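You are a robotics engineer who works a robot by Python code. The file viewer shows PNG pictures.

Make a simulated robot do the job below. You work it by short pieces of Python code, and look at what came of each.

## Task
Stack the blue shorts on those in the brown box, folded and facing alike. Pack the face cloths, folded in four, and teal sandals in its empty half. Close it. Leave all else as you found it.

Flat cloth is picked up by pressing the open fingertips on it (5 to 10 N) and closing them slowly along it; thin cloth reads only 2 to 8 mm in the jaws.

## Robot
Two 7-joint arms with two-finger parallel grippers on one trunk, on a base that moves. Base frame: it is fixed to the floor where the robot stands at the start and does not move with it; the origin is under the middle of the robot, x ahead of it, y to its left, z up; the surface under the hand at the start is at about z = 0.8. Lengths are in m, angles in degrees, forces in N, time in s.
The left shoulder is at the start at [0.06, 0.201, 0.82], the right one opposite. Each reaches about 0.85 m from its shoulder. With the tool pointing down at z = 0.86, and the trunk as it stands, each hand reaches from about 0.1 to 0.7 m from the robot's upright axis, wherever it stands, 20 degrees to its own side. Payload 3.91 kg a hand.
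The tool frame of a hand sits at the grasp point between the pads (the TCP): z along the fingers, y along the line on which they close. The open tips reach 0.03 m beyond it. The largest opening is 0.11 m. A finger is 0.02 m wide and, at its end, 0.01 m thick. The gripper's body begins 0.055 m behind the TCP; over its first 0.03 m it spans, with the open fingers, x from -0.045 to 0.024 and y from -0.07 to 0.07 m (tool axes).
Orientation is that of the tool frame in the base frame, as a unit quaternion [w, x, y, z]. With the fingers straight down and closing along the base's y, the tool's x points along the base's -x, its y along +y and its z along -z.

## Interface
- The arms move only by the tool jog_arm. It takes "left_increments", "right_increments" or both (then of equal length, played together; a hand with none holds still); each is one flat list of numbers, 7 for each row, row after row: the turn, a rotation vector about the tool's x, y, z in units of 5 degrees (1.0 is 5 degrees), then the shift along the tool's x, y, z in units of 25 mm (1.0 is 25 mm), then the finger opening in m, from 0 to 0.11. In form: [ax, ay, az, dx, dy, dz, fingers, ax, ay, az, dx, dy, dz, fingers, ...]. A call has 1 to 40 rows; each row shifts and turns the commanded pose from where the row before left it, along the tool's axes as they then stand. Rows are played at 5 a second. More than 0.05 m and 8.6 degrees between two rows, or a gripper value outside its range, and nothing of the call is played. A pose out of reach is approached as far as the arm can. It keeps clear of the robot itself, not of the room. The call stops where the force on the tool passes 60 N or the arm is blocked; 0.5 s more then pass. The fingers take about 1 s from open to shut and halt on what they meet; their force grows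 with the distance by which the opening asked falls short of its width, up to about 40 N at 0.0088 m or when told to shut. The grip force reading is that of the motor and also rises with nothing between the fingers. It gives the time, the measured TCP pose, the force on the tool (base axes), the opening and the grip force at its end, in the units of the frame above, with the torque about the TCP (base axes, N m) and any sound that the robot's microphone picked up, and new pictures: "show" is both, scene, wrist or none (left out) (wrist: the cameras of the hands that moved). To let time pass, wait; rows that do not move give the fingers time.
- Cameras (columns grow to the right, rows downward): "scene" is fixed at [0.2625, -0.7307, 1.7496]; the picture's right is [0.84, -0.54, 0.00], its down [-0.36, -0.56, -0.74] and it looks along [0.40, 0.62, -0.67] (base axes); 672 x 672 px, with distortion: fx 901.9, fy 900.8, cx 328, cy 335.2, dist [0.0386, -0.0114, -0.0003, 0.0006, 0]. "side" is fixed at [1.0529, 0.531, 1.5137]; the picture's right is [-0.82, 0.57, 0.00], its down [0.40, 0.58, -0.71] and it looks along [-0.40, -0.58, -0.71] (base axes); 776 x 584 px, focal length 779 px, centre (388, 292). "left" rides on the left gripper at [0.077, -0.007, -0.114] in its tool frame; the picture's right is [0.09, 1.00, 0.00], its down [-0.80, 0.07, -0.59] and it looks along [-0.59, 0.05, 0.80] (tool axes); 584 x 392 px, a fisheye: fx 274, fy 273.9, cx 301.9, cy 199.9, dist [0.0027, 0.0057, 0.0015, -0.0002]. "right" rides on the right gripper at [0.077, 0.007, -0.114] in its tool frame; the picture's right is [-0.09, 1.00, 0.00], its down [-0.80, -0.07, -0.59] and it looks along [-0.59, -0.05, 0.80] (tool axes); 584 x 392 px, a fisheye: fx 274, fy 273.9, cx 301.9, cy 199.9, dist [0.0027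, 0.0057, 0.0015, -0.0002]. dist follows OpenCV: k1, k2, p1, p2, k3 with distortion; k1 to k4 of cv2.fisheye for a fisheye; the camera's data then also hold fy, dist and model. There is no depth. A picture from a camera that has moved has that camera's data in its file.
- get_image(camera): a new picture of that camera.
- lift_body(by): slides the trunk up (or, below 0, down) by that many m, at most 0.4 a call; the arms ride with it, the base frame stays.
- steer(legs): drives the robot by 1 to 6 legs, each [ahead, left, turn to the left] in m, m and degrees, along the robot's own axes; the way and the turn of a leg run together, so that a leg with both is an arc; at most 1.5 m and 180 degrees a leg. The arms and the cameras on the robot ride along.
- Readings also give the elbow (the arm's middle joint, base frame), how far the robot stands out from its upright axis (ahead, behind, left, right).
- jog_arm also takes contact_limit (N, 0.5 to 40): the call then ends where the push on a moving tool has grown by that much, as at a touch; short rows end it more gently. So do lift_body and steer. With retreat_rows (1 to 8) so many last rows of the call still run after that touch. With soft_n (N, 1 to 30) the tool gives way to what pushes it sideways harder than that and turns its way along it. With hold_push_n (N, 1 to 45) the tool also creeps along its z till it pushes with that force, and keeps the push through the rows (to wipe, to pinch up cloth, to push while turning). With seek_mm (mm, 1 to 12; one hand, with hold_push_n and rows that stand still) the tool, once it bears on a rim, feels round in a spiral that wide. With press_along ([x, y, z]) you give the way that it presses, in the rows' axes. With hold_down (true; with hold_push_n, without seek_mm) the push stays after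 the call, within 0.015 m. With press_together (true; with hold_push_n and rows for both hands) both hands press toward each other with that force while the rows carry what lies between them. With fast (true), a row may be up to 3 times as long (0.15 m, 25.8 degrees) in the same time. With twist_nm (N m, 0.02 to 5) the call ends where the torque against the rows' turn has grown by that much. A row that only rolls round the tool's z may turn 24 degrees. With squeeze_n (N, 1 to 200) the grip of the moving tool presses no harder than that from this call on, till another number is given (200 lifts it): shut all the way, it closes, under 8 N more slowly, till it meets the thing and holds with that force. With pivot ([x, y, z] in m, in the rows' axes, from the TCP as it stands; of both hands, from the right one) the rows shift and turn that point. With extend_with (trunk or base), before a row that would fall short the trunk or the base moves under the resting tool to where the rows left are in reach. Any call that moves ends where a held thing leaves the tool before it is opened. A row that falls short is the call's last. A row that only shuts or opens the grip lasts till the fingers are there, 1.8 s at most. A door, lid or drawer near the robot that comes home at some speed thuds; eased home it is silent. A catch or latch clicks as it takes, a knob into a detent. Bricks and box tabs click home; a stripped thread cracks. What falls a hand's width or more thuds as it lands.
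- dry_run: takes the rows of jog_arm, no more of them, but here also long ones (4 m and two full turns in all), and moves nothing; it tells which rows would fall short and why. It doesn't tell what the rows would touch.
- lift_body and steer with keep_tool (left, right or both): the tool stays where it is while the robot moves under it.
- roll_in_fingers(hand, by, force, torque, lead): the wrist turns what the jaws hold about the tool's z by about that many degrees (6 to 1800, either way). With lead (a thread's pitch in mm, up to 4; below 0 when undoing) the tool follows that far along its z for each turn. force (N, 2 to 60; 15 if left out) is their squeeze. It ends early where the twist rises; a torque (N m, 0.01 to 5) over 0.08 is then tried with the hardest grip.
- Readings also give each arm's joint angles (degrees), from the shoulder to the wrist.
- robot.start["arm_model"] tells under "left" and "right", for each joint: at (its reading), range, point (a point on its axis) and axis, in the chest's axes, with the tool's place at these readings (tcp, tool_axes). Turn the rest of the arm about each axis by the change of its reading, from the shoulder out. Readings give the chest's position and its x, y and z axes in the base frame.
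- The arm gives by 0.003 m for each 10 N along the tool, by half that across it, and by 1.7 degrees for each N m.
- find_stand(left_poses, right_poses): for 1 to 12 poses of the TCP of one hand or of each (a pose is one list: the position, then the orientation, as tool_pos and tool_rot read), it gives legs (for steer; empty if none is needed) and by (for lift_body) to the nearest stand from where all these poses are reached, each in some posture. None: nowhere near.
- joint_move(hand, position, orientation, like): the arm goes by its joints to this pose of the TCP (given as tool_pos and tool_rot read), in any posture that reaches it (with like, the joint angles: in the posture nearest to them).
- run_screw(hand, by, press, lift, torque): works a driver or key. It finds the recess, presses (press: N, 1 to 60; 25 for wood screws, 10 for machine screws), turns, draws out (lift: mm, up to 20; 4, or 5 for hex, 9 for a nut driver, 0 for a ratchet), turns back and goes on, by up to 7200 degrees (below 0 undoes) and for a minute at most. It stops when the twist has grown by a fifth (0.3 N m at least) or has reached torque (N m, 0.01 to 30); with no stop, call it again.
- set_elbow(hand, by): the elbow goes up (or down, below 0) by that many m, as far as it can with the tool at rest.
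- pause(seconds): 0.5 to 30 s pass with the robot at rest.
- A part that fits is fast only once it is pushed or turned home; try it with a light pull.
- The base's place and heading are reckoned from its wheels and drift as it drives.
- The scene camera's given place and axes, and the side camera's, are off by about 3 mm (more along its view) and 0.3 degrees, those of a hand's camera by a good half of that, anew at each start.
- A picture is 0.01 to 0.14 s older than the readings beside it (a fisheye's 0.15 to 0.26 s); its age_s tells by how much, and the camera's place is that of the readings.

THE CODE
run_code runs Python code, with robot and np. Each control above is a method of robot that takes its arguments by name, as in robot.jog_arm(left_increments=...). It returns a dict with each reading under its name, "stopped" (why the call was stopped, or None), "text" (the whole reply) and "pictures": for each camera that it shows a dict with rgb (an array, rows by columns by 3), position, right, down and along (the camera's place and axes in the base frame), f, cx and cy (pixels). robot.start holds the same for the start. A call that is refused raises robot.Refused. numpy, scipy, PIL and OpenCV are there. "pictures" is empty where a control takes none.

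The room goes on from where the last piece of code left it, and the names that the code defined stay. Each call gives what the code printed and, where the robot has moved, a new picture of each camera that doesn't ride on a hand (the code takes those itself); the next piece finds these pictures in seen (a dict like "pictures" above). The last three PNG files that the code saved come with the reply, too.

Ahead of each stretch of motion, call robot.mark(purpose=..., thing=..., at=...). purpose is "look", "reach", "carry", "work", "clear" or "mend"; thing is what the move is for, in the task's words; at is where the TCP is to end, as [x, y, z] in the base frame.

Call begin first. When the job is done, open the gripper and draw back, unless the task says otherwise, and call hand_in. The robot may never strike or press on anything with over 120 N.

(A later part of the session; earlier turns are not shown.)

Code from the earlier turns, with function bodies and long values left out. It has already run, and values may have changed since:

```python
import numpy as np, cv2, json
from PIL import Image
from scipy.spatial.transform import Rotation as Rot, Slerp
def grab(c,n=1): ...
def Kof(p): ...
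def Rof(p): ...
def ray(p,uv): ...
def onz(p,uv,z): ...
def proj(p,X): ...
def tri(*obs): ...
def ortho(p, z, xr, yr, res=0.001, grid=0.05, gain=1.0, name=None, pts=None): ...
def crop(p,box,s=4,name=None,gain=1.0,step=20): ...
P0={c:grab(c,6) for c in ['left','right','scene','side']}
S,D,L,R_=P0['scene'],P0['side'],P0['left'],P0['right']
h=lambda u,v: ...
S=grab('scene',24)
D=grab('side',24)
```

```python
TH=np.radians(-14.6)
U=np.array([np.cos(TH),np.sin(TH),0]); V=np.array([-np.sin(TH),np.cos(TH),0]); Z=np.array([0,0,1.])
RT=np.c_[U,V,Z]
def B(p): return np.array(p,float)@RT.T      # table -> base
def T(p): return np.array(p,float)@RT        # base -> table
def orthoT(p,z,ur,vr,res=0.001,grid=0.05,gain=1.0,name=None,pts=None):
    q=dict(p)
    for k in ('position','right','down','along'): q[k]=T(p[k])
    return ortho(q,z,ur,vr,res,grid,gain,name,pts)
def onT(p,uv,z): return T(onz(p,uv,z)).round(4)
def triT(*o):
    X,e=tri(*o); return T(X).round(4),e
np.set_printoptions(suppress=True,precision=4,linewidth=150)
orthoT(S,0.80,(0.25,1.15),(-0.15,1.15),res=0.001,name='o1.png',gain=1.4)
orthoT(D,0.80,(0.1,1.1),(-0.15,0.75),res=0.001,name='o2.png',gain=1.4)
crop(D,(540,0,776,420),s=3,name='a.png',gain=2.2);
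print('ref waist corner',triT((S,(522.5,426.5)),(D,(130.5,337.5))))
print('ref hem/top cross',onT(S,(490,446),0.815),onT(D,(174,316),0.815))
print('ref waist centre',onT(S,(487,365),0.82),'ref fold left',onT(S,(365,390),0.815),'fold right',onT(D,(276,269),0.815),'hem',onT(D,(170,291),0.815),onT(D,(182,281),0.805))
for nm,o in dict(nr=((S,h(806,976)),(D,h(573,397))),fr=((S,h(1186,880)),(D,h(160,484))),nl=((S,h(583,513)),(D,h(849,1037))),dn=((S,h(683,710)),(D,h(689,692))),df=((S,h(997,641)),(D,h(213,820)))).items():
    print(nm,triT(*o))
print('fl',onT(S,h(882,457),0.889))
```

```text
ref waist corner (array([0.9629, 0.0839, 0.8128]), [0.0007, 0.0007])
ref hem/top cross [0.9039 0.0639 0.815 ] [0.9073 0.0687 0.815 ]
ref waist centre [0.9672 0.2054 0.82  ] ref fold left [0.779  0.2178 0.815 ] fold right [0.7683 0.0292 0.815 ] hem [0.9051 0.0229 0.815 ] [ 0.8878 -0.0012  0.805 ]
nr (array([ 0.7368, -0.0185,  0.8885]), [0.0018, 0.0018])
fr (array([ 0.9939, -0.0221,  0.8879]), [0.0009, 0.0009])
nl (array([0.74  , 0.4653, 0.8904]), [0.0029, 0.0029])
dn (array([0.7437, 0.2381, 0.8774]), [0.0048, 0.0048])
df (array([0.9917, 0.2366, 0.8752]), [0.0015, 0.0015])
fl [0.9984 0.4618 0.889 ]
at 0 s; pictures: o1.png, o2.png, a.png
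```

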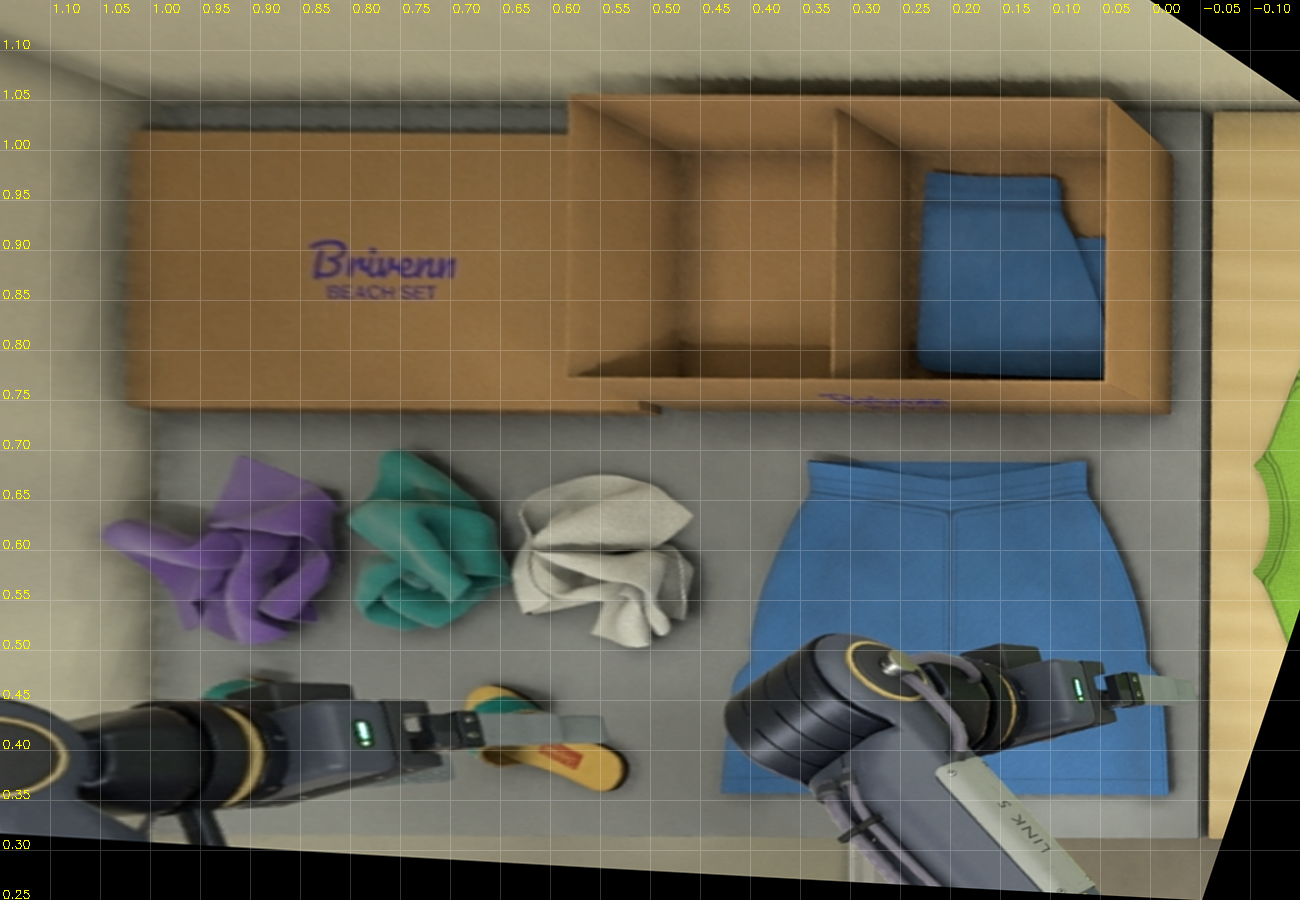

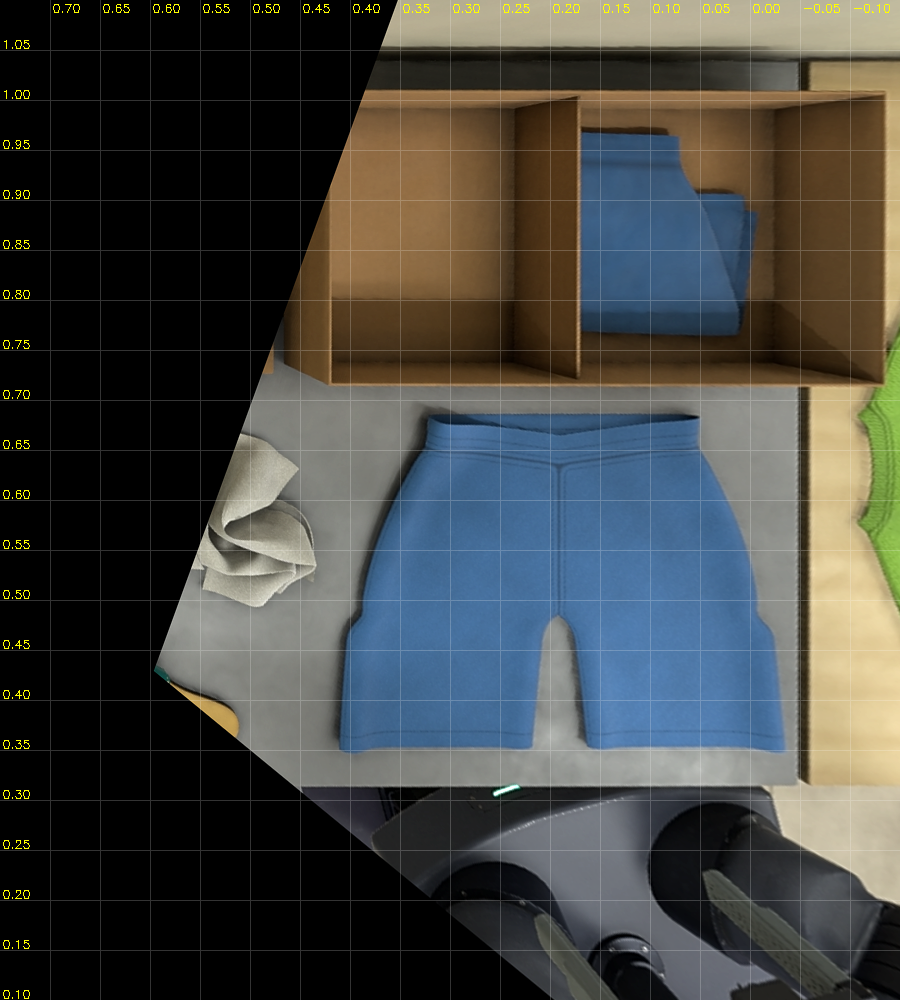

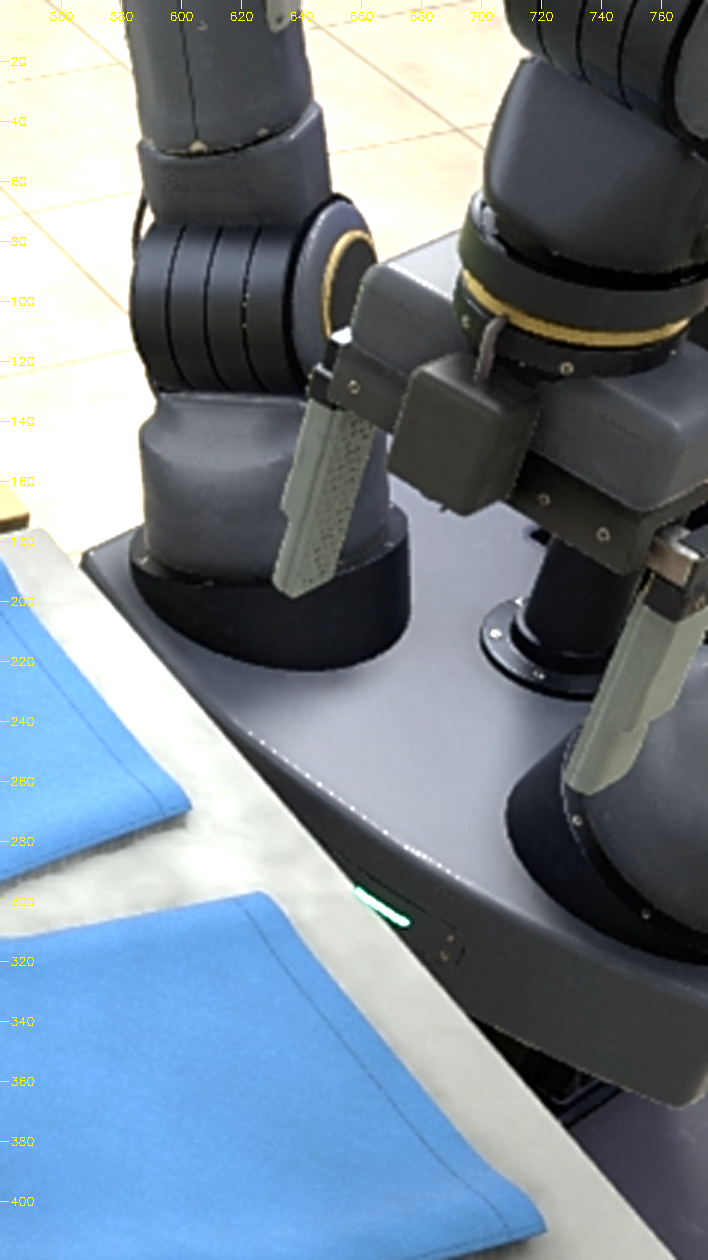

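```python
import time
def onplane(p,uv,n,c):
    d=ray(p,uv)[0]; o=np.array(p['position']); n=np.array(n,float); t=(c-o@n)/(d@n); return o+t*d
print('LED',onplane(D,(667,302),(0,1,0),0),'top front',onplane(D,(660,275),(0,1,0),0),'bottom front',onplane(D,(668,328),(0,1,0),0))
print('pole base',onplane(D,(730,212),(0,1,0),0))
for z in (0.6,0.62,0.64): print(z,'corner R',onz(D,(567,186),z),'left front',onz(D,(776,328),z))
AM=robot.start['arm_model']
def fk(side,q):
    m=AM[side]; R=np.eye(3); t=np.zeros(3); pts=[]; axs=[]
    for i in range(7):
        a=np.array(m['axis'][i]); a/=np.linalg.norm(a); p=np.array(m['point'][i])
        pts.append(R@p+t); axs.append(R@a)
        Ri=Rot.from_rotvec(a*np.radians(q[i]-m['at'][i])).as_matrix()
        t=R@(p-Ri@p)+t; R=R@Ri
    return R@np.array(m['tcp'])+t, R@np.array(m['tool_axes']).T, np.array(pts), np.array(axs)
for s in ('left','right'):
    p,Rm,pts,ax=fk(s,AM[s]['at']); print(np.linalg.norm(pts[3]-pts[1]),np.linalg.norm(pts[5]-pts[3]),np.linalg.norm(p-pts[5]))
    q=list(AM[s]['at']); 
    for e in (2,10,20,30): q[3]=e; pp=fk(s,q)[2]; print(e,np.linalg.norm(pp[5]-pp[1]))
def toolR(yaw=0,lean=0,leandir=0):
    # table frame: yaw 0 = closing along v, camera on the near side; lean = fingers point toward direction leandir (deg from +u)
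    R0=np.array([[-1,0,0],[0,1,0],[0,0,-1.]])
    Ry=Rot.from_euler('z',yaw,degrees=True).as_matrix()
    d=np.array([np.cos(np.radians(leandir)),np.sin(np.radians(leandir)),0])
    Rl=Rot.from_rotvec(np.cross(-Z,d)*np.radians(lean)).as_matrix()
    return Rl@Ry@R0
def quatB(Rt):
    x,y,z,w=Rot.from_matrix(RT@Rt).as_quat(); return [w,x,y,z]
def poseB(p,Rt): return list(B(p))+quatB(Rt)
print(robot.find_stand(right_poses=[poseB((0.87,0.12,0.86),toolR())])['text'])
print(robot.find_stand(right_poses=[poseB((0.95,0.12,0.86),toolR())])['text'])
print(robot.find_stand(right_poses=[poseB((0.67,0.32,0.83),toolR()),poseB((0.67,0.07,0.84),toolR())],left_poses=[poseB((0.37,0.40,0.83),toolR()),poseB((0.37,0.0,0.84),toolR())])['text'])
```

```text
LED [0.0673 0.     0.496 ] top front [0.1211 0.     0.5932] bottom front [0.0297 0.     0.4024]
pole base [-0.0318  0.      0.661 ]
0.6 corner R [ 0.0838 -0.2673  0.6   ] left front [0.0704 0.1918 0.6   ]
0.62 corner R [ 0.105  -0.2498  0.62  ] left front [0.0919 0.1992 0.62  ]
0.64 corner R [ 0.1262 -0.2323  0.64  ] left front [0.1134 0.2067 0.64  ]
0.33800374258282995 0.3120560847027342 0.20500129267885117
2 0.6499619594949461
10 0.6475950461371862
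20 0.6402096745891023
30 0.6279601905593917
0.33799742602570215 0.3120398372003164 0.20500087804690006
2 0.649939458056695
10 0.6475728356572616
20 0.6401879854428946
30 0.6279391943372536
legs: [[0.3, 0.225, 0.0], [0.0, 0.0, 30.0]]
by: 0.0
legs: [[0.45, 0.3, 0.0]]
by: 0.3
legs: [[0.15, 0.225, 0.0]]
by: 0.3
at 0 s; pictures: scene, side
```

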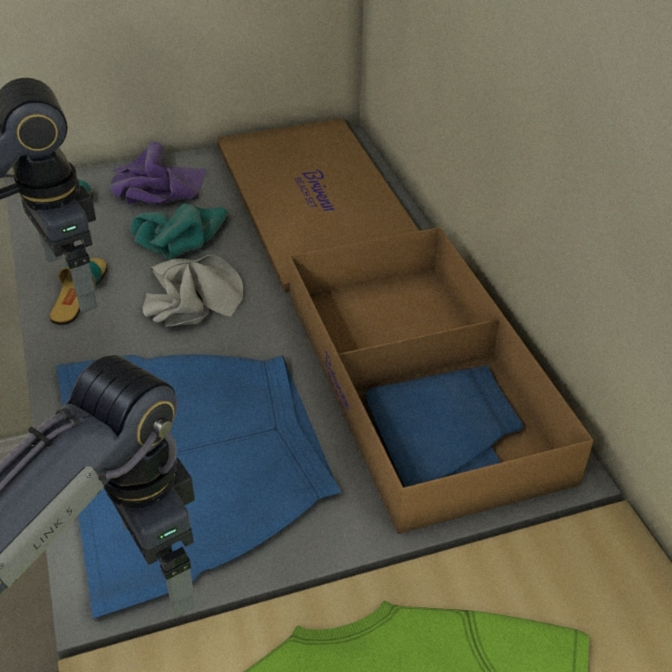

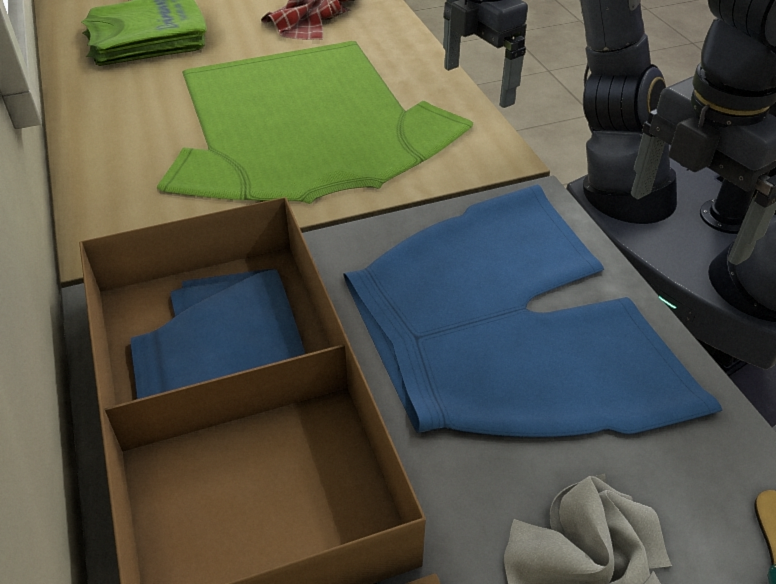

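```python
R_=grab('right',16); L=grab('left',16); P0['left']=L; P0['right']=R_
crop(R_,(270,0,584,240),s=4,name='a.png',gain=2.2)
crop(L,(270,0,584,280),s=4,name='b.png',gain=1.6)
crop(S,(0,330,200,672),s=3,name='c.png',gain=2.0)
print(onT(L,(459,78),0.0),onT(L,(490,5),0.0),onT(R_,(536,68),0))
```

```text
[0.2433 1.0346 0.    ] [-0.154   1.0132  0.    ] [0.1849 1.0353 0.    ]
at 0 s; pictures: a.png, b.png, c.png
```

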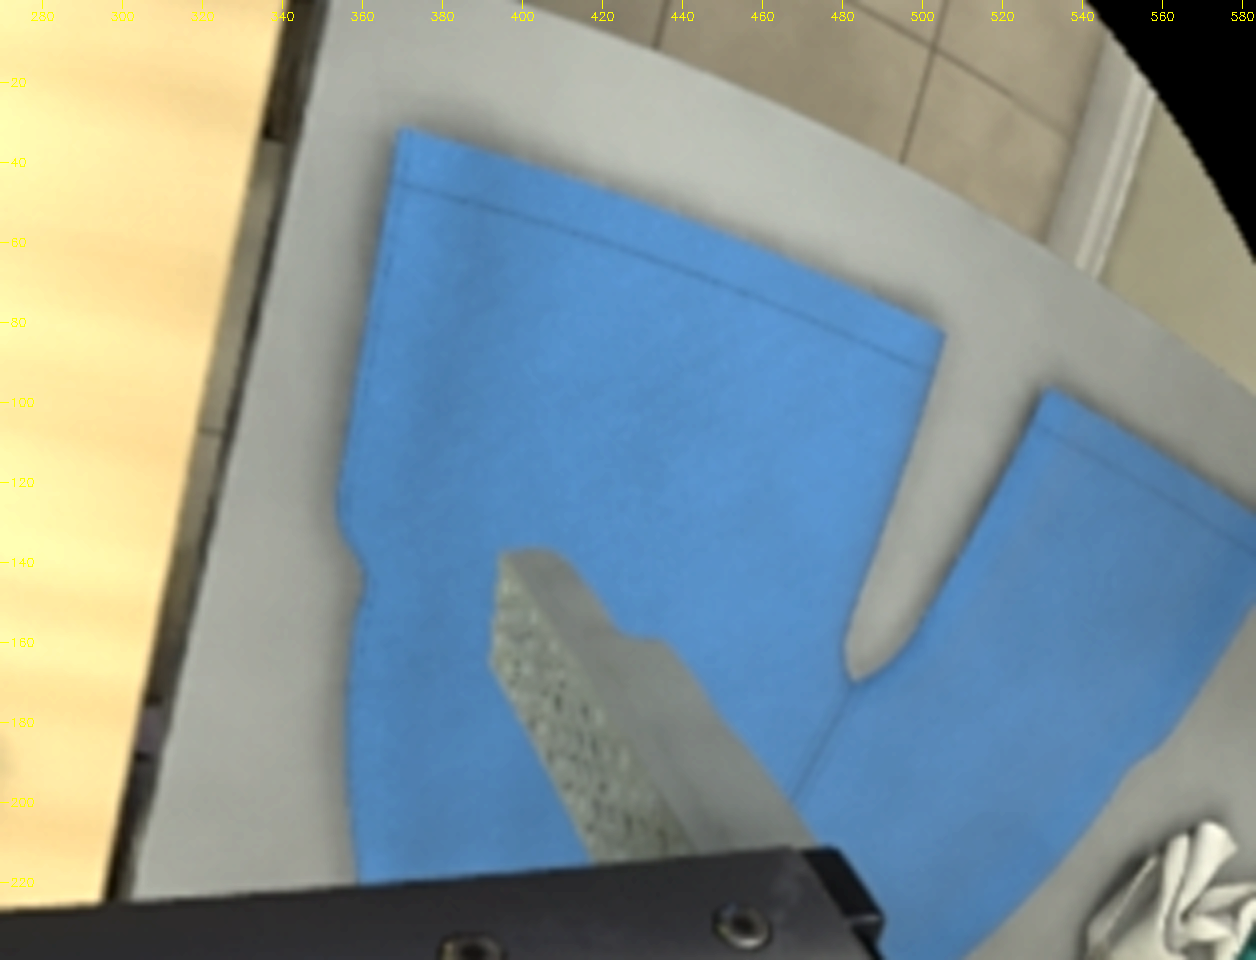

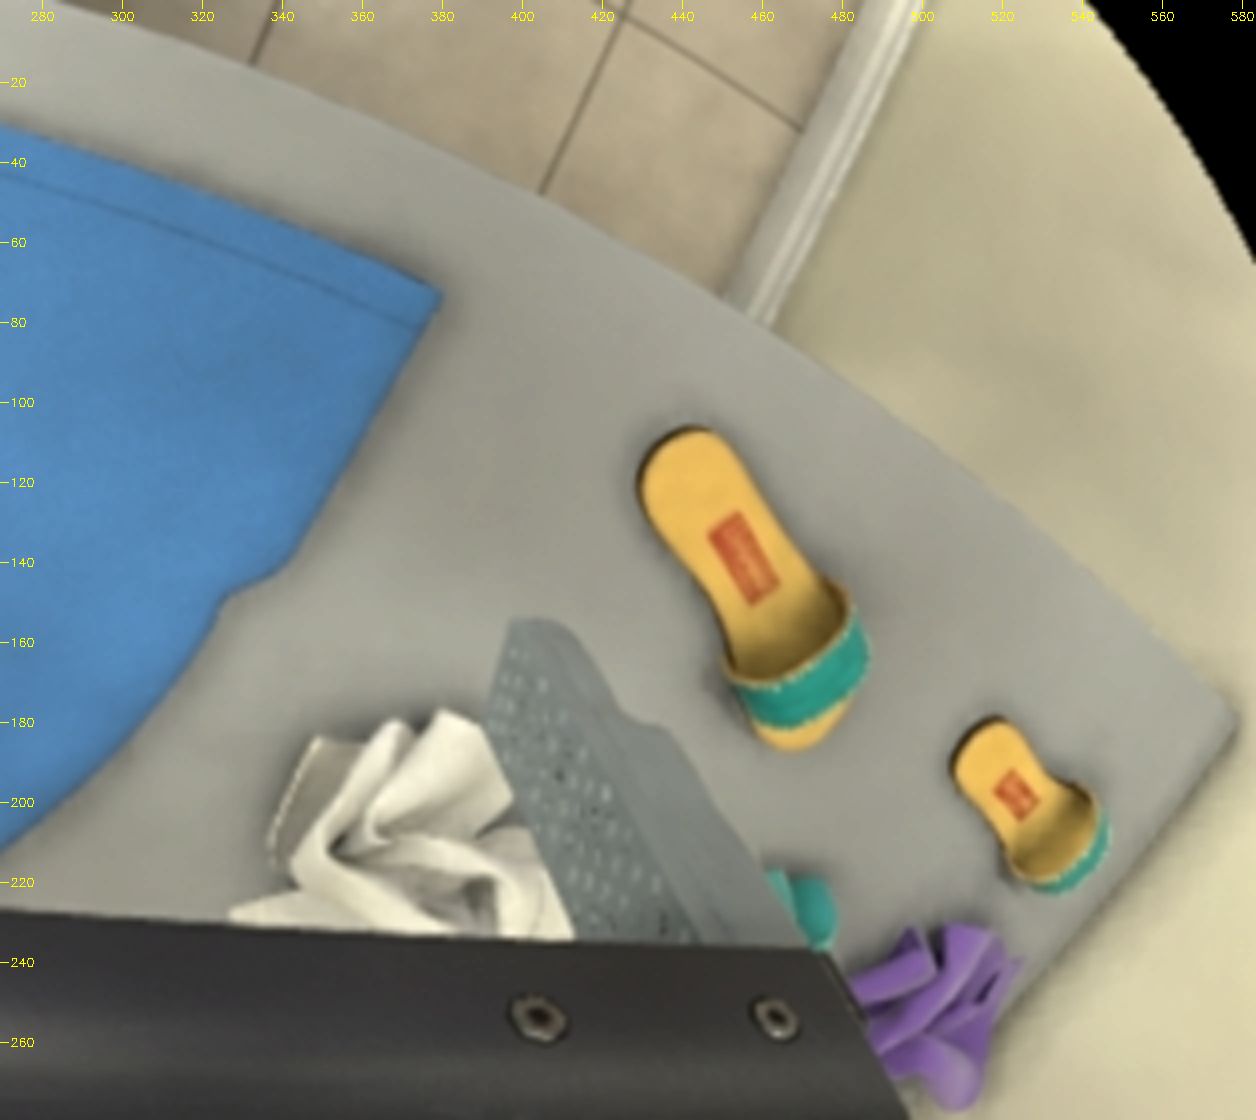

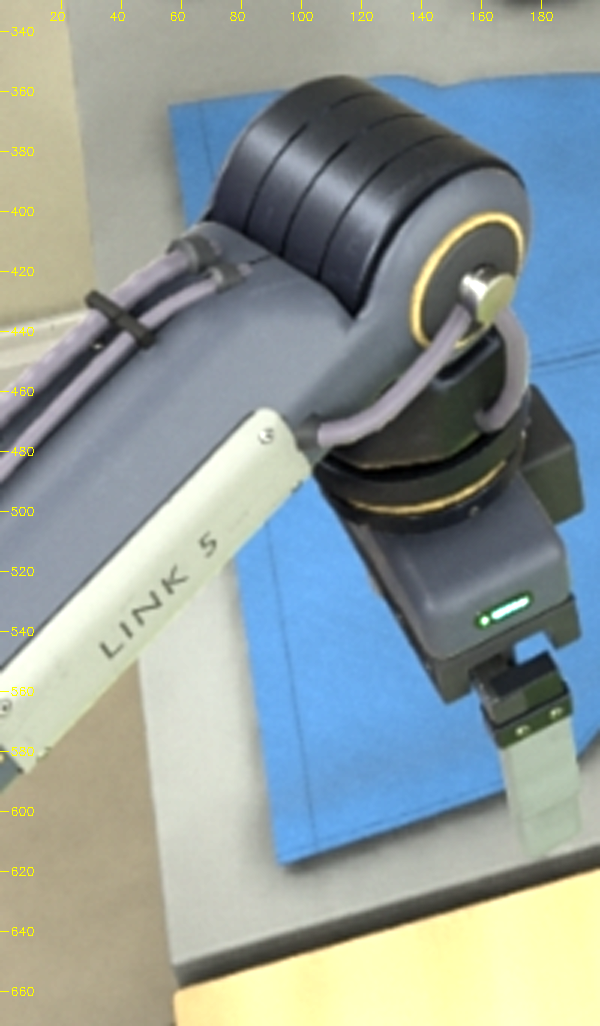

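```python
ZC={}
for s in ('left','right'):
    p,Rm,pts,ax=fk(s,np.zeros(7))
    z=ax[0]*np.sign(ax[0][2]); y=ax[1]-z*(ax[1]@z); y/=np.linalg.norm(y); F=np.c_[np.cross(y,z),y,z]
    sg=np.array([np.sign(ax[i]@(z if i%2==0 else y)) for i in range(7)])
    ZC[s]=dict(F=F,sh=pts[1],sg=sg,Rt=F.T@Rm,lim=np.array(AM[s]['range']))
    print(s,sg,(ax@F).round(2).tolist(),((pts-pts[1])@F).round(3).tolist(),(F.T@Rm).round(2).tolist())
L1,L2,L3=0.338,0.312,0.205
def Rz(a): c,s=np.cos(a),np.sin(a); return np.array([[c,-s,0],[s,c,0],[0,0,1]])
def Ry(a): c,s=np.cos(a),np.sin(a); return np.array([[c,0,s],[0,1,0],[-s,0,c]])
def zyz(M):
    b=np.arccos(np.clip(M[2,2],-1,1)); a=np.arctan2(M[1,2],M[0,2]); c=np.arctan2(M[2,1],-M[2,0])
    w=lambda x:(x+np.pi)%(2*np.pi)-np.pi
    return [(a,b,c),(w(a+np.pi),-b,w(c+np.pi))]
def ik(s,p,Rm,psis=np.arange(-90,91,10)):
    # p,Rm in chest frame; psi 0 = elbow up, + = outward
    C=ZC[s]; w=p-Rm[:,2]*L3; d=w-C['sh']; n=np.linalg.norm(d)
    if n>0.648 or n<0.16: return []
    e=d/n; a=(L1**2-L2**2+n*n)/(2*n); r=np.sqrt(max(L1**2-a*a,0))
    up=Z-e*e[2]; up/=np.linalg.norm(up); out=np.cross(up,e)*(1 if s=='left' else -1)
    res=[]
    for ps in psis:
        el=C['sh']+a*e+r*(np.cos(np.radians(ps))*up+np.sin(np.radians(ps))*out)
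        z3=(el-C['sh'])/L1; f=(w-el)/L2; q4=np.arccos(np.clip(z3@f,-1,1))
        x3=(f-z3*(z3@f)); x3/=np.linalg.norm(x3); x3*=C['sg'][3]
        R3=C['F'].T@np.c_[x3,np.cross(z3,x3),z3]
        R4=R3@Ry(q4*C['sg'][3]); Rw=R4.T@C['F'].T@Rm@C['Rt'].T
        for A in zyz(R3)[:2]:
            for Bq in zyz(Rw):
                q=np.degrees(np.r_[A,q4*C['sg'][3],Bq])*C['sg']
                mg=np.minimum(q-C['lim'][:,0],C['lim'][:,1]-q).min()
                if mg>0 and q[5]>0: res.append((ps,q,mg,el,w))
    return res
for s in ('left','right'):
    m=AM[s]
    for r in ik(s,np.array(m['tcp']),np.array(m['tool_axes']).T,[-10,0,10,20,30]): print(s,r[0],r[1].round(1),r[3].round(3))
```

```text
left [ 1.  1. -1.  1. -1.  1. -1.] [[0.0, 0.0, 1.0], [-0.0, 1.0, -0.0], [-0.0, 0.0, -1.0], [0.0, 1.0, 0.0], [-0.0, 0.0, -1.0], [0.0, 1.0, 0.0], [-0.0, 0.0, -1.0]] [[0.0, 0.0, -0.161], [0.0, 0.0, 0.0], [0.0, 0.0, 0.101], [0.0, 0.0, 0.338], [0.0, -0.0, 0.438], [0.0, -0.0, 0.65], [0.0, -0.0, 0.72]] [[1.0, 0.0, 0.0], [-0.0, 1.0, -0.0], [-0.0, 0.0, 1.0]]
right [-1.  1.  1.  1.  1.  1.  1.] [[-0.0, 0.0, -1.0], [0.0, 1.0, 0.0], [0.0, -0.0, 1.0], [-0.0, 1.0, 0.0], [-0.0, -0.0, 1.0], [-0.0, 1.0, 0.0], [0.0, -0.0, 1.0]] [[0.0, 0.0, -0.161], [0.0, 0.0, 0.0], [0.0, 0.0, 0.101], [0.0, -0.0, 0.338], [-0.0, 0.0, 0.438], [0.0, 0.0, 0.65], [0.0, 0.0, 0.72]] [[1.0, 0.0, 0.0], [-0.0, 1.0, -0.0], [-0.0, 0.0, 1.0]]
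left -10 [-43.5  31.9 -58.   44.2   7.6 113.7  -5.9] [0.188 0.184 0.312]
left 0 [-39.   29.1 -44.8  44.2   0.1 113.5  -1.7] [0.186 0.205 0.313]
left 10 [-32.9  26.9 -30.1  44.2  -7.4 113.7   2.6] [0.186 0.227 0.312]
left 20 [-25.4  25.5 -14.   44.2 -14.9 114.5   6.8] [0.19  0.247 0.308]
right -10 [-77.8  26.8 -84.7  77.7   6.8  97.4  -4.7] [ 0.09  -0.165  0.335]
right -10 [102.2 -26.8  95.3  77.7   6.8  97.4  -4.7] [ 0.09  -0.165  0.335]
right 0 [-75.1  20.9 -74.2  77.7   0.   97.    1.8] [ 0.089 -0.2    0.337]
right 0 [104.9 -20.9 105.8  77.7   0.   97.    1.8] [ 0.089 -0.2    0.337]
right 10 [-67.4  15.3 -58.9  77.7  -6.8  97.4   8.4] [ 0.092 -0.236  0.335]
right 10 [112.6 -15.3 121.1  77.7  -6.8  97.4   8.4] [ 0.092 -0.236  0.335]
right 20 [-48.9  11.  -32.9  77.7 -13.4  98.5  14.8] [ 0.1   -0.27   0.329]
right 30 [-15.6   9.6   7.9  77.7 -20.  100.4  21.2] [ 0.112 -0.301  0.319]
at 0 s; pictures: none, as the robot has not moved
```

```python
def segd(a,b,c,d):
    t=np.linspace(0,1,9)[:,None]; P=a+(b-a)*t; v=d-c
    s=np.clip((P-c)@v/(v@v+1e-12),0,1)[:,None]; return np.linalg.norm(P-(c+v*s),axis=1).min()
def caps(s,el,w,p,Rm):
    sh=ZC[s]['sh']; z=Rm[:,2]; y=Rm[:,1]; x=Rm[:,0]
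    return [(sh,el,0.065),(el,w,0.055),(w,p-z*0.1,0.055),(p-z*0.08-y*0.045-x*0.01,p-z*0.08+y*0.045-x*0.01,0.04),(p-z*0.114+x*0.07,p-z*0.12+x*0.05,0.03),(p-z*0.05,p+z*0.02,0.02)]
def clear(A,Bc): return min(segd(a,b,c,d)-r1-r2 for a,b,r1 in A for c,d,r2 in Bc)
def tochest(st,p,Rt):
    Rb=Rz(np.radians(st[2])); return Rb.T@(np.array(p)-np.array([st[0],st[1],0.82+st[3]])),Rb.T@Rt
def evalpair(st,pl,Rl,pr,Rr,psis=(10,30,50,70)):
    out={}
    for s,p,Rt in (('left',pl,Rl),('right',pr,Rr)):
        pc,Rc=tochest(st,p,Rt); sol=ik(s,pc,Rc,psis); seen_={}
        for r in sol:
            if r[2]>4 and abs(r[1][0])<120 and (r[0] not in seen_ or r[2]>seen_[r[0]][2]): seen_[r[0]]=r
        if not seen_: return -1,None
        out[s]=[(r,caps(s,r[3],r[4],pc,Rc)) for r in seen_.values()]
    best=max(((clear(a[1],b[1]),a[0][0],b[0][0]) for a in out['left'] for b in out['right']))
    return round(best[0],3),best[1:]
hem0,wa0=(0.378,0.385,0.83),(0.66,0.305,0.83)
R0=toolR(); Re=toolR(0,45,90)
hem1,wa1=np.array((0.378,0.01,0.815))-Re[:,2]*0.03,np.array((0.66,0.085,0.815))-Re[:,2]*0.03
t0=time.time()
for mode in ('Lhem','Rhem'):
  for hd in (-20,0,15,30):
    for v in (-0.2,-0.1,0.0,0.1,0.2,0.3,0.4):
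        st=(0.03,v,hd,0.15)
        if mode=='Lhem': a=evalpair(st,hem0,R0,wa0,R0); b=evalpair(st,hem1,Re,wa1,Re)
        else: a=evalpair(st,wa0,R0,hem0,R0); b=evalpair(st,wa1,Re,hem1,Re)
        if a[0]>-0.5 or b[0]>-0.5: print(mode,hd,v,a,b)
print(time.time()-t0)
```

```text
Lhem -20 0.1 (-1, None) (np.float64(-0.095), (30, 70))
Lhem -20 0.2 (-1, None) (np.float64(-0.08), (10, 70))
Lhem 0 -0.1 (-1, None) (np.float64(0.011), (50, 70))
Lhem 0 0.0 (-1, None) (np.float64(-0.007), (50, 30))
Lhem 0 0.1 (-1, None) (np.float64(-0.024), (30, 30))
Lhem 0 0.3 (np.float64(0.131), (70, 70)) (-1, None)
Lhem 0 0.4 (np.float64(0.12), (70, 70)) (-1, None)
Lhem 15 -0.2 (-1, None) (np.float64(0.063), (50, 70))
Lhem 15 -0.1 (-1, None) (np.float64(0.036), (30, 70))
Lhem 15 0.0 (-1, None) (np.float64(0.001), (50, 30))
Lhem 15 0.1 (-1, None) (np.float64(-0.027), (30, 30))
Lhem 15 0.2 (np.float64(0.138), (70, 70)) (-1, None)
Lhem 15 0.3 (np.float64(0.138), (70, 70)) (-1, None)
Lhem 15 0.4 (np.float64(0.126), (70, 70)) (-1, None)
Lhem 30 -0.2 (-1, None) (np.float64(0.074), (10, 70))
Lhem 30 -0.1 (-1, None) (np.float64(0.024), (50, 70))
Lhem 30 0.0 (-1, None) (np.float64(-0.019), (30, 50))
Lhem 30 0.1 (np.float64(0.138), (70, 70)) (np.float64(-0.057), (10, 70))
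Lhem 30 0.2 (np.float64(0.138), (70, 70)) (-1, None)
Lhem 30 0.3 (np.float64(0.138), (70, 70)) (-1, None)
Lhem 30 0.4 (np.float64(0.087), (70, 70)) (-1, None)
Rhem -20 -0.2 (-1, None) (np.float64(0.058), (30, 70))
Rhem -20 -0.1 (-1, None) (np.float64(0.088), (30, 70))
Rhem -20 0.0 (-1, None) (np.float64(0.121), (50, 70))
Rhem -20 0.1 (np.float64(-0.035), (10, 70)) (np.float64(0.102), (30, 70))
Rhem -20 0.2 (np.float64(-0.02), (10, 70)) (-1, None)
Rhem -20 0.3 (np.float64(0.017), (70, 70)) (-1, None)
Rhem -20 0.4 (np.float64(0.058), (70, 70)) (-1, None)
Rhem 0 -0.2 (-1, None) (np.float64(0.068), (30, 70))
Rhem 0 -0.1 (-1, None) (np.float64(0.074), (30, 70))
Rhem 0 0.0 (-1, None) (np.float64(0.052), (50, 70))
Rhem 0 0.1 (np.float64(-0.022), (10, 70)) (-1, None)
Rhem 0 0.2 (np.float64(-0.026), (10, 70)) (-1, None)
Rhem 0 0.3 (np.float64(-0.003), (70, 70)) (-1, None)
Rhem 0 0.4 (np.float64(-0.029), (70, 70)) (-1, None)
Rhem 15 -0.2 (-1, None) (np.float64(0.022), (10, 70))
Rhem 15 0.0 (np.float64(-0.083), (10, 70)) (-1, None)
Rhem 15 0.1 (np.float64(-0.074), (10, 70)) (-1, None)
Rhem 15 0.2 (np.float64(-0.086), (10, 70)) (-1, None)
0.6503133773803711
at 0 s; pictures: none, as the robot has not moved
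```

```python
ST=robot.start
def qR(q): return Rot.from_quat([q[1],q[2],q[3],q[0]]).as_matrix()
def pose(s,r=None):
    r=r or ST
    return T(r[s+'_tool_pos']), RT.T@qR(r[s+'_tool_rot'])
def show(r,sides=('left','right')):
    global ST
    ST=r
    o=f"t={r['time']} stopped={r['stopped']}"
    for s in sides:
        p,Rm=pose(s,r)
        o+=f"\n {s}: p={p.round(4)} z={Rm[:,2].round(2)} y={Rm[:,1].round(2)} F={T(r[s+'_ft_force']).round(1)} gap={r[s+'_finger_gap']} gf={r[s+'_finger_force']} q={r[s+'_joint angles']} el={T(r[s+'_elbow']).round(2)}"
    b=r['robot x, y, heading']; o+=f"\n base T={T([b[0],b[1],0])[:2].round(3)} hd={b[2]-np.degrees(TH):.1f} chest z={r['chest position'][2]}"
    print(o)
    ex=[l for l in r['text'].split('\n') if not any(l.startswith(k) for k in ('time','left_','right_','trunk travel','robot x','stands out','chest '))]
    if ex: print(' |'.join(ex))
robot.mark(purpose='reach',thing='blue shorts',at=list(B((0.378,0.385,0.83))))
r=robot.lift_body(by=0.2,keep_tool='both'); show(r)
D=grab('side',6); crop(D,(500,0,776,480),s=2,name='a.png',gain=2.5);
```

```text
t=3.5 stopped=None
 left: p=[0.4061 0.3277 1.0502] z=[-0. -0. -1.] y=[-0.26  0.97 -0.  ] F=[ 0.  -0.1 -0.2] gap=0.1099 gf=0.0 q=[-15.0, 21.0, -7.5, 85.6, -17.6, 77.0, 12.5] el=[0.1  0.32 1.33]
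 right: p=[ 0.4372 -0.0831  0.9882] z=[-0. -0. -1.] y=[-0.25  0.97  0.  ] F=[ 0.2 -0.  -0.1] gap=0.1099 gf=0.1 q=[-8.8, 14.4, 3.3, 107.9, -22.8, 63.9, 23.4] el=[ 0.21 -0.26  1.33]
 base T=[-0.002 -0.003] hd=15.0 chest z=1.0189
at 3 s; pictures: scene, side, a.png
```

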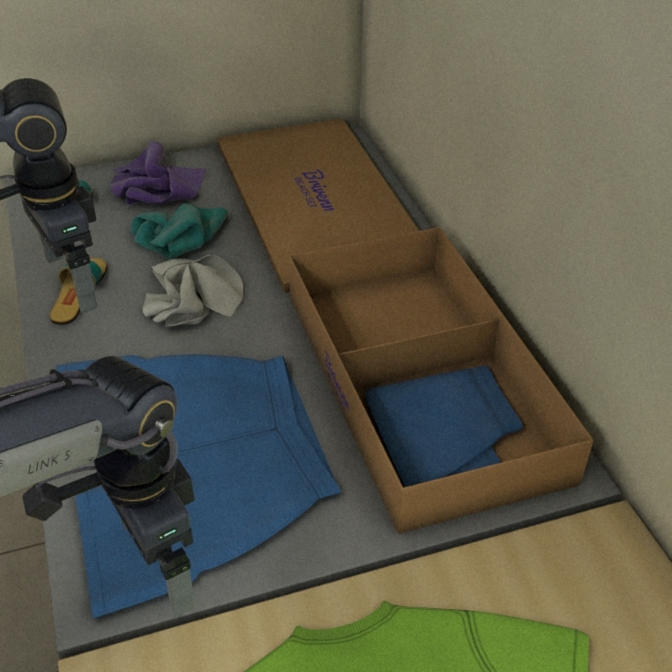

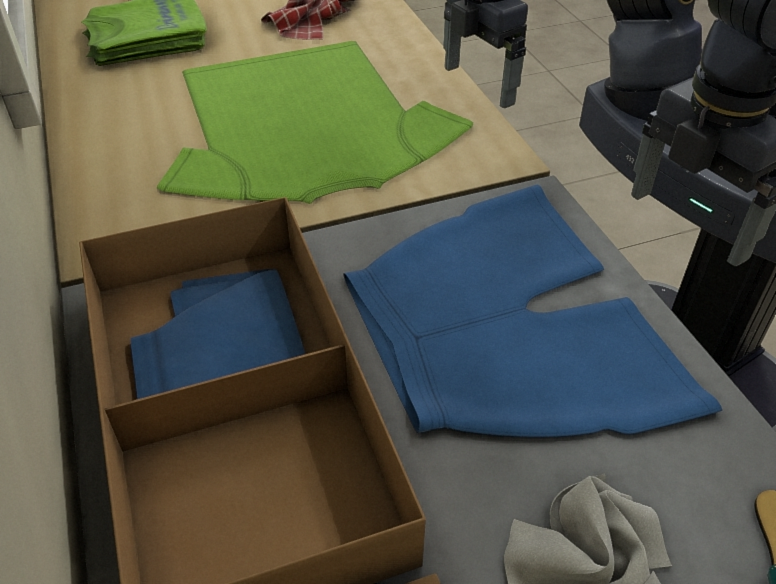

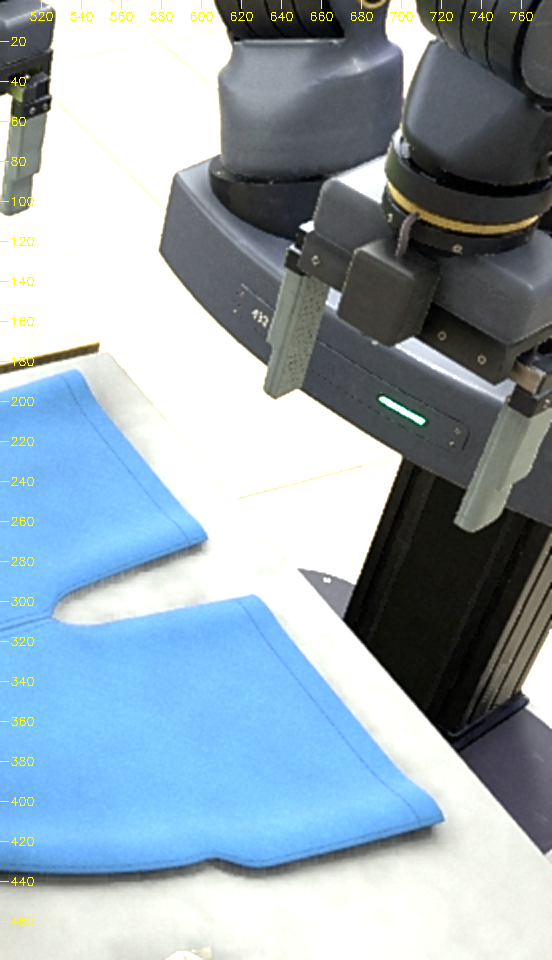

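```python
D1=D; Dsh=dict(D1); Dsh['position']=np.array(D1['position'])-np.array([0,0,0.1993])
print('LED',tri((P0['side'],(667,302)),(Dsh,(701,204.5))))
print('corner',tri((P0['side'],(567,186)),(Dsh,(587,87))))
X,_=tri((P0['side'],(667,302)),(Dsh,(701,204.5)))
print('bottom front', onplane(D1,(690,222),(1,0,0),X[0]),'top front',onplane(D1,(705,190),(1,0,0),X[0]))
c,_=tri((P0['side'],(567,186)),(Dsh,(587,87)))
print('corner bottom',onplane(D1,(580,125),(1,0,0),c[0]))
for z in (0.15,0.2,0.25,0.3,0.35):
    print(z,'col corners',onz(D1,(728,371),z).round(3),onz(D1,(763,350),z).round(3),'rim',[ (onz(D1,q,z)[:2].round(3).tolist(),round(float(np.linalg.norm(onz(D1,q,z)[:2])),3)) for q in [(650,284),(674,293),(763,352),(776,366)]])
crop(D1,(630,240,776,460),s=5,name='a.png',gain=3);
```

```text
LED (array([0.1823, 0.0611, 0.6143]), [0.0008, 0.0008])
corner (array([ 0.1465, -0.2155,  0.6592]), [0.0001, 0.0001])
bottom front [0.1823 0.0532 0.776 ] top front [0.1823 0.0585 0.8382]
corner bottom [ 0.1465 -0.2141  0.7876]
0.15 col corners [-0.212  0.045  0.15 ] [-0.33   0.051  0.15 ] rim [([-0.282, -0.248], 0.375), ([-0.306, -0.192], 0.361), ([-0.325, 0.054], 0.329), ([-0.313, 0.097], 0.328)]
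0.2 col corners [-0.166  0.063  0.2  ] [-0.279  0.068  0.2  ] rim [([-0.233, -0.219], 0.32), ([-0.256, -0.165], 0.305), ([-0.274, 0.072], 0.283), ([-0.263, 0.113], 0.287)]
0.25 col corners [-0.119  0.081  0.25 ] [-0.228  0.086  0.25 ] rim [([-0.184, -0.191], 0.265), ([-0.207, -0.139], 0.249), ([-0.224, 0.089], 0.241), ([-0.213, 0.129], 0.249)]
0.3 col corners [-0.073  0.099  0.3  ] [-0.178  0.103  0.3  ] rim [([-0.135, -0.162], 0.211), ([-0.157, -0.112], 0.193), ([-0.173, 0.107], 0.203), ([-0.163, 0.145], 0.218)]
0.35 col corners [-0.026  0.116  0.35 ] [-0.127  0.121  0.35 ] rim [([-0.086, -0.133], 0.159), ([-0.107, -0.086], 0.137), ([-0.123, 0.124], 0.175), ([-0.113, 0.161], 0.197)]
at 3 s; pictures: a.png
```

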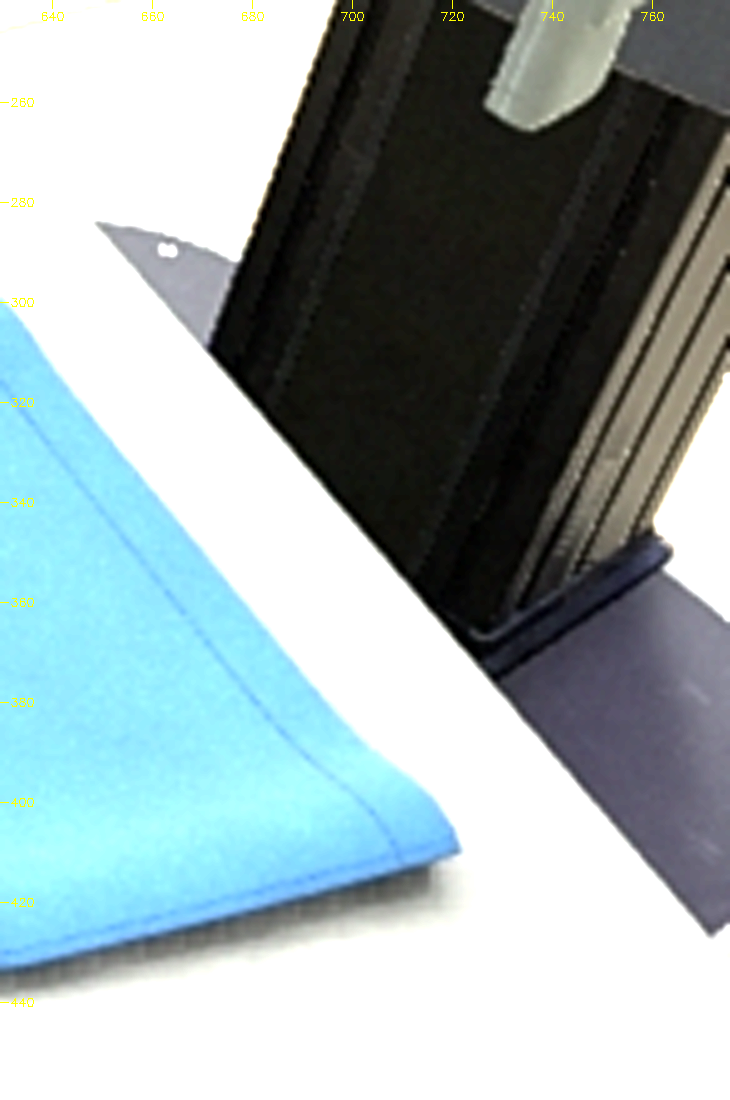

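```python
def tR(a=0,b=0,yaw=0):
    # a: lean about v (fingers toward +u), b: then lean about u (fingers toward +v)
    return Rot.from_euler('x',b,degrees=True).as_matrix()@Rot.from_euler('y',-a,degrees=True).as_matrix()@toolR(yaw)
def tcp(tip,Rm): return np.array(tip,float)-Rm[:,2]*0.03
CH=[(np.array([0.145,y0,-0.2]),np.array([x1,y1,-0.2]),0.045) for y0,x1,y1 in ((0,0.11,0.2),(0,0.11,-0.2))]
def evalpair(st,pl,Rl,pr,Rr,psis=(10,30,50,70)):
    out={}
    for s,p,Rt in (('left',pl,Rl),('right',pr,Rr)):
        pc,Rc=tochest(st,p,Rt); sol=ik(s,pc,Rc,psis); seen_={}
        for r in sol:
            if r[2]>4 and abs(r[1][0])<120 and r[1][3]>15 and (r[0] not in seen_ or r[2]>seen_[r[0]][2]): seen_[r[0]]=r
        if not seen_: return -1,None
        out[s]=[(r,caps(s,r[3],r[4],pc,Rc)) for r in seen_.values()]
    best=max(((min(clear(a[1],b[1]),clear(a[1][2:],CH),clear(b[1][2:],CH)),a[0][0],b[0][0]) for a in out['left'] for b in out['right']))
    return round(float(best[0]),3),best[1:]
res=[]
for lift in (0.2,0.28):
 for hd in (15,25,35,45):
  for v in (-0.1,-0.05,0.0,0.05,0.1):
    st=(0.01,v,hd,lift)
    a=max([(evalpair(st,tcp((0.378,0.385,0.8),tR()),tR(),tcp((0.66,0.305,0.8),tR(aw)),tR(aw))[0]-aw*1e-4,aw) for aw in (0,15,30)])
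    if a[0]<0: continue
    for bl in (15,30,45):
        b=max([(evalpair(st,tcp((0.378,0.01,0.82),tR(al,bl)),tR(al,bl),tcp((0.66,0.085,0.82),tR(aw,45)),tR(aw,45))[0],al,aw) for al in (-15,0,15) for aw in (0,20)])
        if b[0]>0.0: print(lift,hd,v,'start',np.round(a,3),'bl',bl,b)
```

```text
0.2 15 0.0 start [ 0.068 30.   ] bl 15 (0.084, 0, 0)
0.2 15 0.0 start [ 0.068 30.   ] bl 30 (0.041, 0, 20)
0.2 15 0.0 start [ 0.068 30.   ] bl 45 (0.038, 0, 20)
0.2 15 0.05 start [ 0.07 30.  ] bl 15 (0.067, 0, 20)
0.2 15 0.05 start [ 0.07 30.  ] bl 30 (0.029, 0, 20)
0.2 15 0.05 start [ 0.07 30.  ] bl 45 (0.036, 0, 20)
0.2 15 0.1 start [ 0.1 15. ] bl 15 (0.054, 0, 20)
0.2 15 0.1 start [ 0.1 15. ] bl 30 (0.02, 0, 20)
0.2 15 0.1 start [ 0.1 15. ] bl 45 (0.015, 0, 20)
0.2 25 0.0 start [ 0.07 30.  ] bl 15 (0.08, 0, 20)
0.2 25 0.0 start [ 0.07 30.  ] bl 30 (0.043, 0, 20)
0.2 25 0.0 start [ 0.07 30.  ] bl 45 (0.031, -15, 0)
0.2 25 0.05 start [ 0.1 15. ] bl 15 (0.066, 0, 20)
0.2 25 0.05 start [ 0.1 15. ] bl 30 (0.024, 0, 20)
0.2 25 0.05 start [ 0.1 15. ] bl 45 (0.014, -15, 0)
0.2 25 0.1 start [0.138 0.   ] bl 15 (0.047, 0, 20)
0.2 25 0.1 start [0.138 0.   ] bl 30 (0.014, 0, 20)
0.2 35 -0.05 start [ 0.07 30.  ] bl 15 (0.088, 0, 20)
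0.2 35 -0.05 start [ 0.07 30.  ] bl 30 (0.052, -15, 0)
0.2 35 -0.05 start [ 0.07 30.  ] bl 45 (0.039, -15, 0)
0.2 35 0.0 start [ 0.1 15. ] bl 15 (0.077, -15, 0)
0.2 35 0.0 start [ 0.1 15. ] bl 30 (0.04, -15, 0)
0.2 35 0.0 start [ 0.1 15. ] bl 45 (0.015, -15, 0)
0.2 35 0.05 start [0.138 0.   ] bl 15 (0.063, -15, 0)
0.2 35 0.05 start [0.138 0.   ] bl 30 (0.024, -15, 0)
0.2 35 0.1 start [0.138 0.   ] bl 15 (0.042, -15, 0)
0.2 35 0.1 start [0.138 0.   ] bl 30 (0.003, -15, 0)
0.2 45 -0.1 start [ 0.07 30.  ] bl 15 (0.093, -15, 0)
0.2 45 -0.1 start [ 0.07 30.  ] bl 30 (0.065, -15, 0)
0.2 45 -0.1 start [ 0.07 30.  ] bl 45 (0.041, -15, 0)
0.2 45 -0.05 start [ 0.1 15. ] bl 15 (0.087, -15, 0)
0.2 45 -0.05 start [ 0.1 15. ] bl 30 (0.049, -15, 0)
0.2 45 -0.05 start [ 0.1 15. ] bl 45 (0.021, -15, 0)
0.2 45 0.0 start [0.138 0.   ] bl 15 (0.066, -15, 0)
0.2 45 0.0 start [0.138 0.   ] bl 30 (0.03, -15, 0)
0.2 45 0.05 start [0.138 0.   ] bl 15 (0.041, -15, 0)
0.2 45 0.05 start [0.138 0.   ] bl 30 (0.004, -15, 0)
0.2 45 0.1 start [0.138 0.   ] bl 15 (0.023, -15, 0)
0.28 15 0.05 start [ 0.07 30.  ] bl 15 (0.065, 0, 20)
0.28 15 0.05 start [ 0.07 30.  ] bl 30 (0.041, 0, 20)
0.28 15 0.05 start [ 0.07 30.  ] bl 45 (0.052, 0, 20)
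0.28 15 0.1 start [ 0.1 15. ] bl 15 (0.054, 0, 20)
0.28 15 0.1 start [ 0.1 15. ] bl 30 (0.041, 0, 20)
0.28 15 0.1 start [ 0.1 15. ] bl 45 (0.044, 0, 20)
0.28 25 0.0 start [ 0.07 30.  ] bl 15 (0.075, 0, 20)
0.28 25 0.0 start [ 0.07 30.  ] bl 30 (0.052, 0, 20)
0.28 25 0.0 start [ 0.07 30.  ] bl 45 (0.058, -15, 0)
0.28 25 0.05 start [ 0.1 15. ] bl 15 (0.063, 0, 20)
0.28 25 0.05 start [ 0.1 15. ] bl 30 (0.048, 0, 20)
0.28 25 0.05 start [ 0.1 15. ] bl 45 (0.04, 0, 20)
0.28 25 0.1 start [0.138 0.   ] bl 15 (0.051, 0, 20)
0.28 25 0.1 start [0.138 0.   ] bl 30 (0.039, -15, 0)
0.28 25 0.1 start [0.138 0.   ] bl 45 (0.026, 0, 20)
0.28 35 -0.05 start [ 0.07 30.  ] bl 15 (0.086, -15, 0)
0.28 35 -0.05 start [ 0.07 30.  ] bl 30 (0.057, -15, 0)
0.28 35 -0.05 start [ 0.07 30.  ] bl 45 (0.064, -15, 0)
0.28 35 0.0 start [ 0.1 15. ] bl 15 (0.077, -15, 0)
0.28 35 0.0 start [ 0.1 15. ] bl 30 (0.053, -15, 0)
0.28 35 0.0 start [ 0.1 15. ] bl 45 (0.036, -15, 0)
0.28 35 0.05 start [0.138 0.   ] bl 15 (0.064, -15, 0)
0.28 35 0.05 start [0.138 0.   ] bl 30 (0.046, -15, 0)
0.28 35 0.05 start [0.138 0.   ] bl 45 (0.016, 0, 20)
0.28 35 0.1 start [0.138 0.   ] bl 15 (0.048, -15, 0)
0.28 35 0.1 start [0.138 0.   ] bl 30 (0.019, 0, 20)
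0.28 45 -0.1 start [ 0.07 30.  ] bl 15 (0.093, -15, 0)
0.28 45 -0.1 start [ 0.07 30.  ] bl 30 (0.068, -15, 0)
0.28 45 -0.1 start [ 0.07 30.  ] bl 45 (0.062, -15, 0)
0.28 45 -0.05 start [ 0.1 15. ] bl 15 (0.086, -15, 0)
0.28 45 -0.05 start [ 0.1 15. ] bl 30 (0.062, -15, 0)
0.28 45 -0.05 start [ 0.1 15. ] bl 45 (0.046, -15, 0)
0.28 45 0.0 start [0.138 0.   ] bl 15 (0.067, -15, 0)
0.28 45 0.0 start [0.138 0.   ] bl 30 (0.05, -15, 0)
0.28 45 0.0 start [0.138 0.   ] bl 45 (0.006, 0, 20)
0.28 45 0.05 start [0.138 0.   ] bl 15 (0.056, -15, 0)
0.28 45 0.05 start [0.138 0.   ] bl 30 (0.023, -15, 0)
0.28 45 0.1 start [0.138 0.   ] bl 15 (0.028, -15, 0)
at 3 s; pictures: none, as the robot has not moved
```

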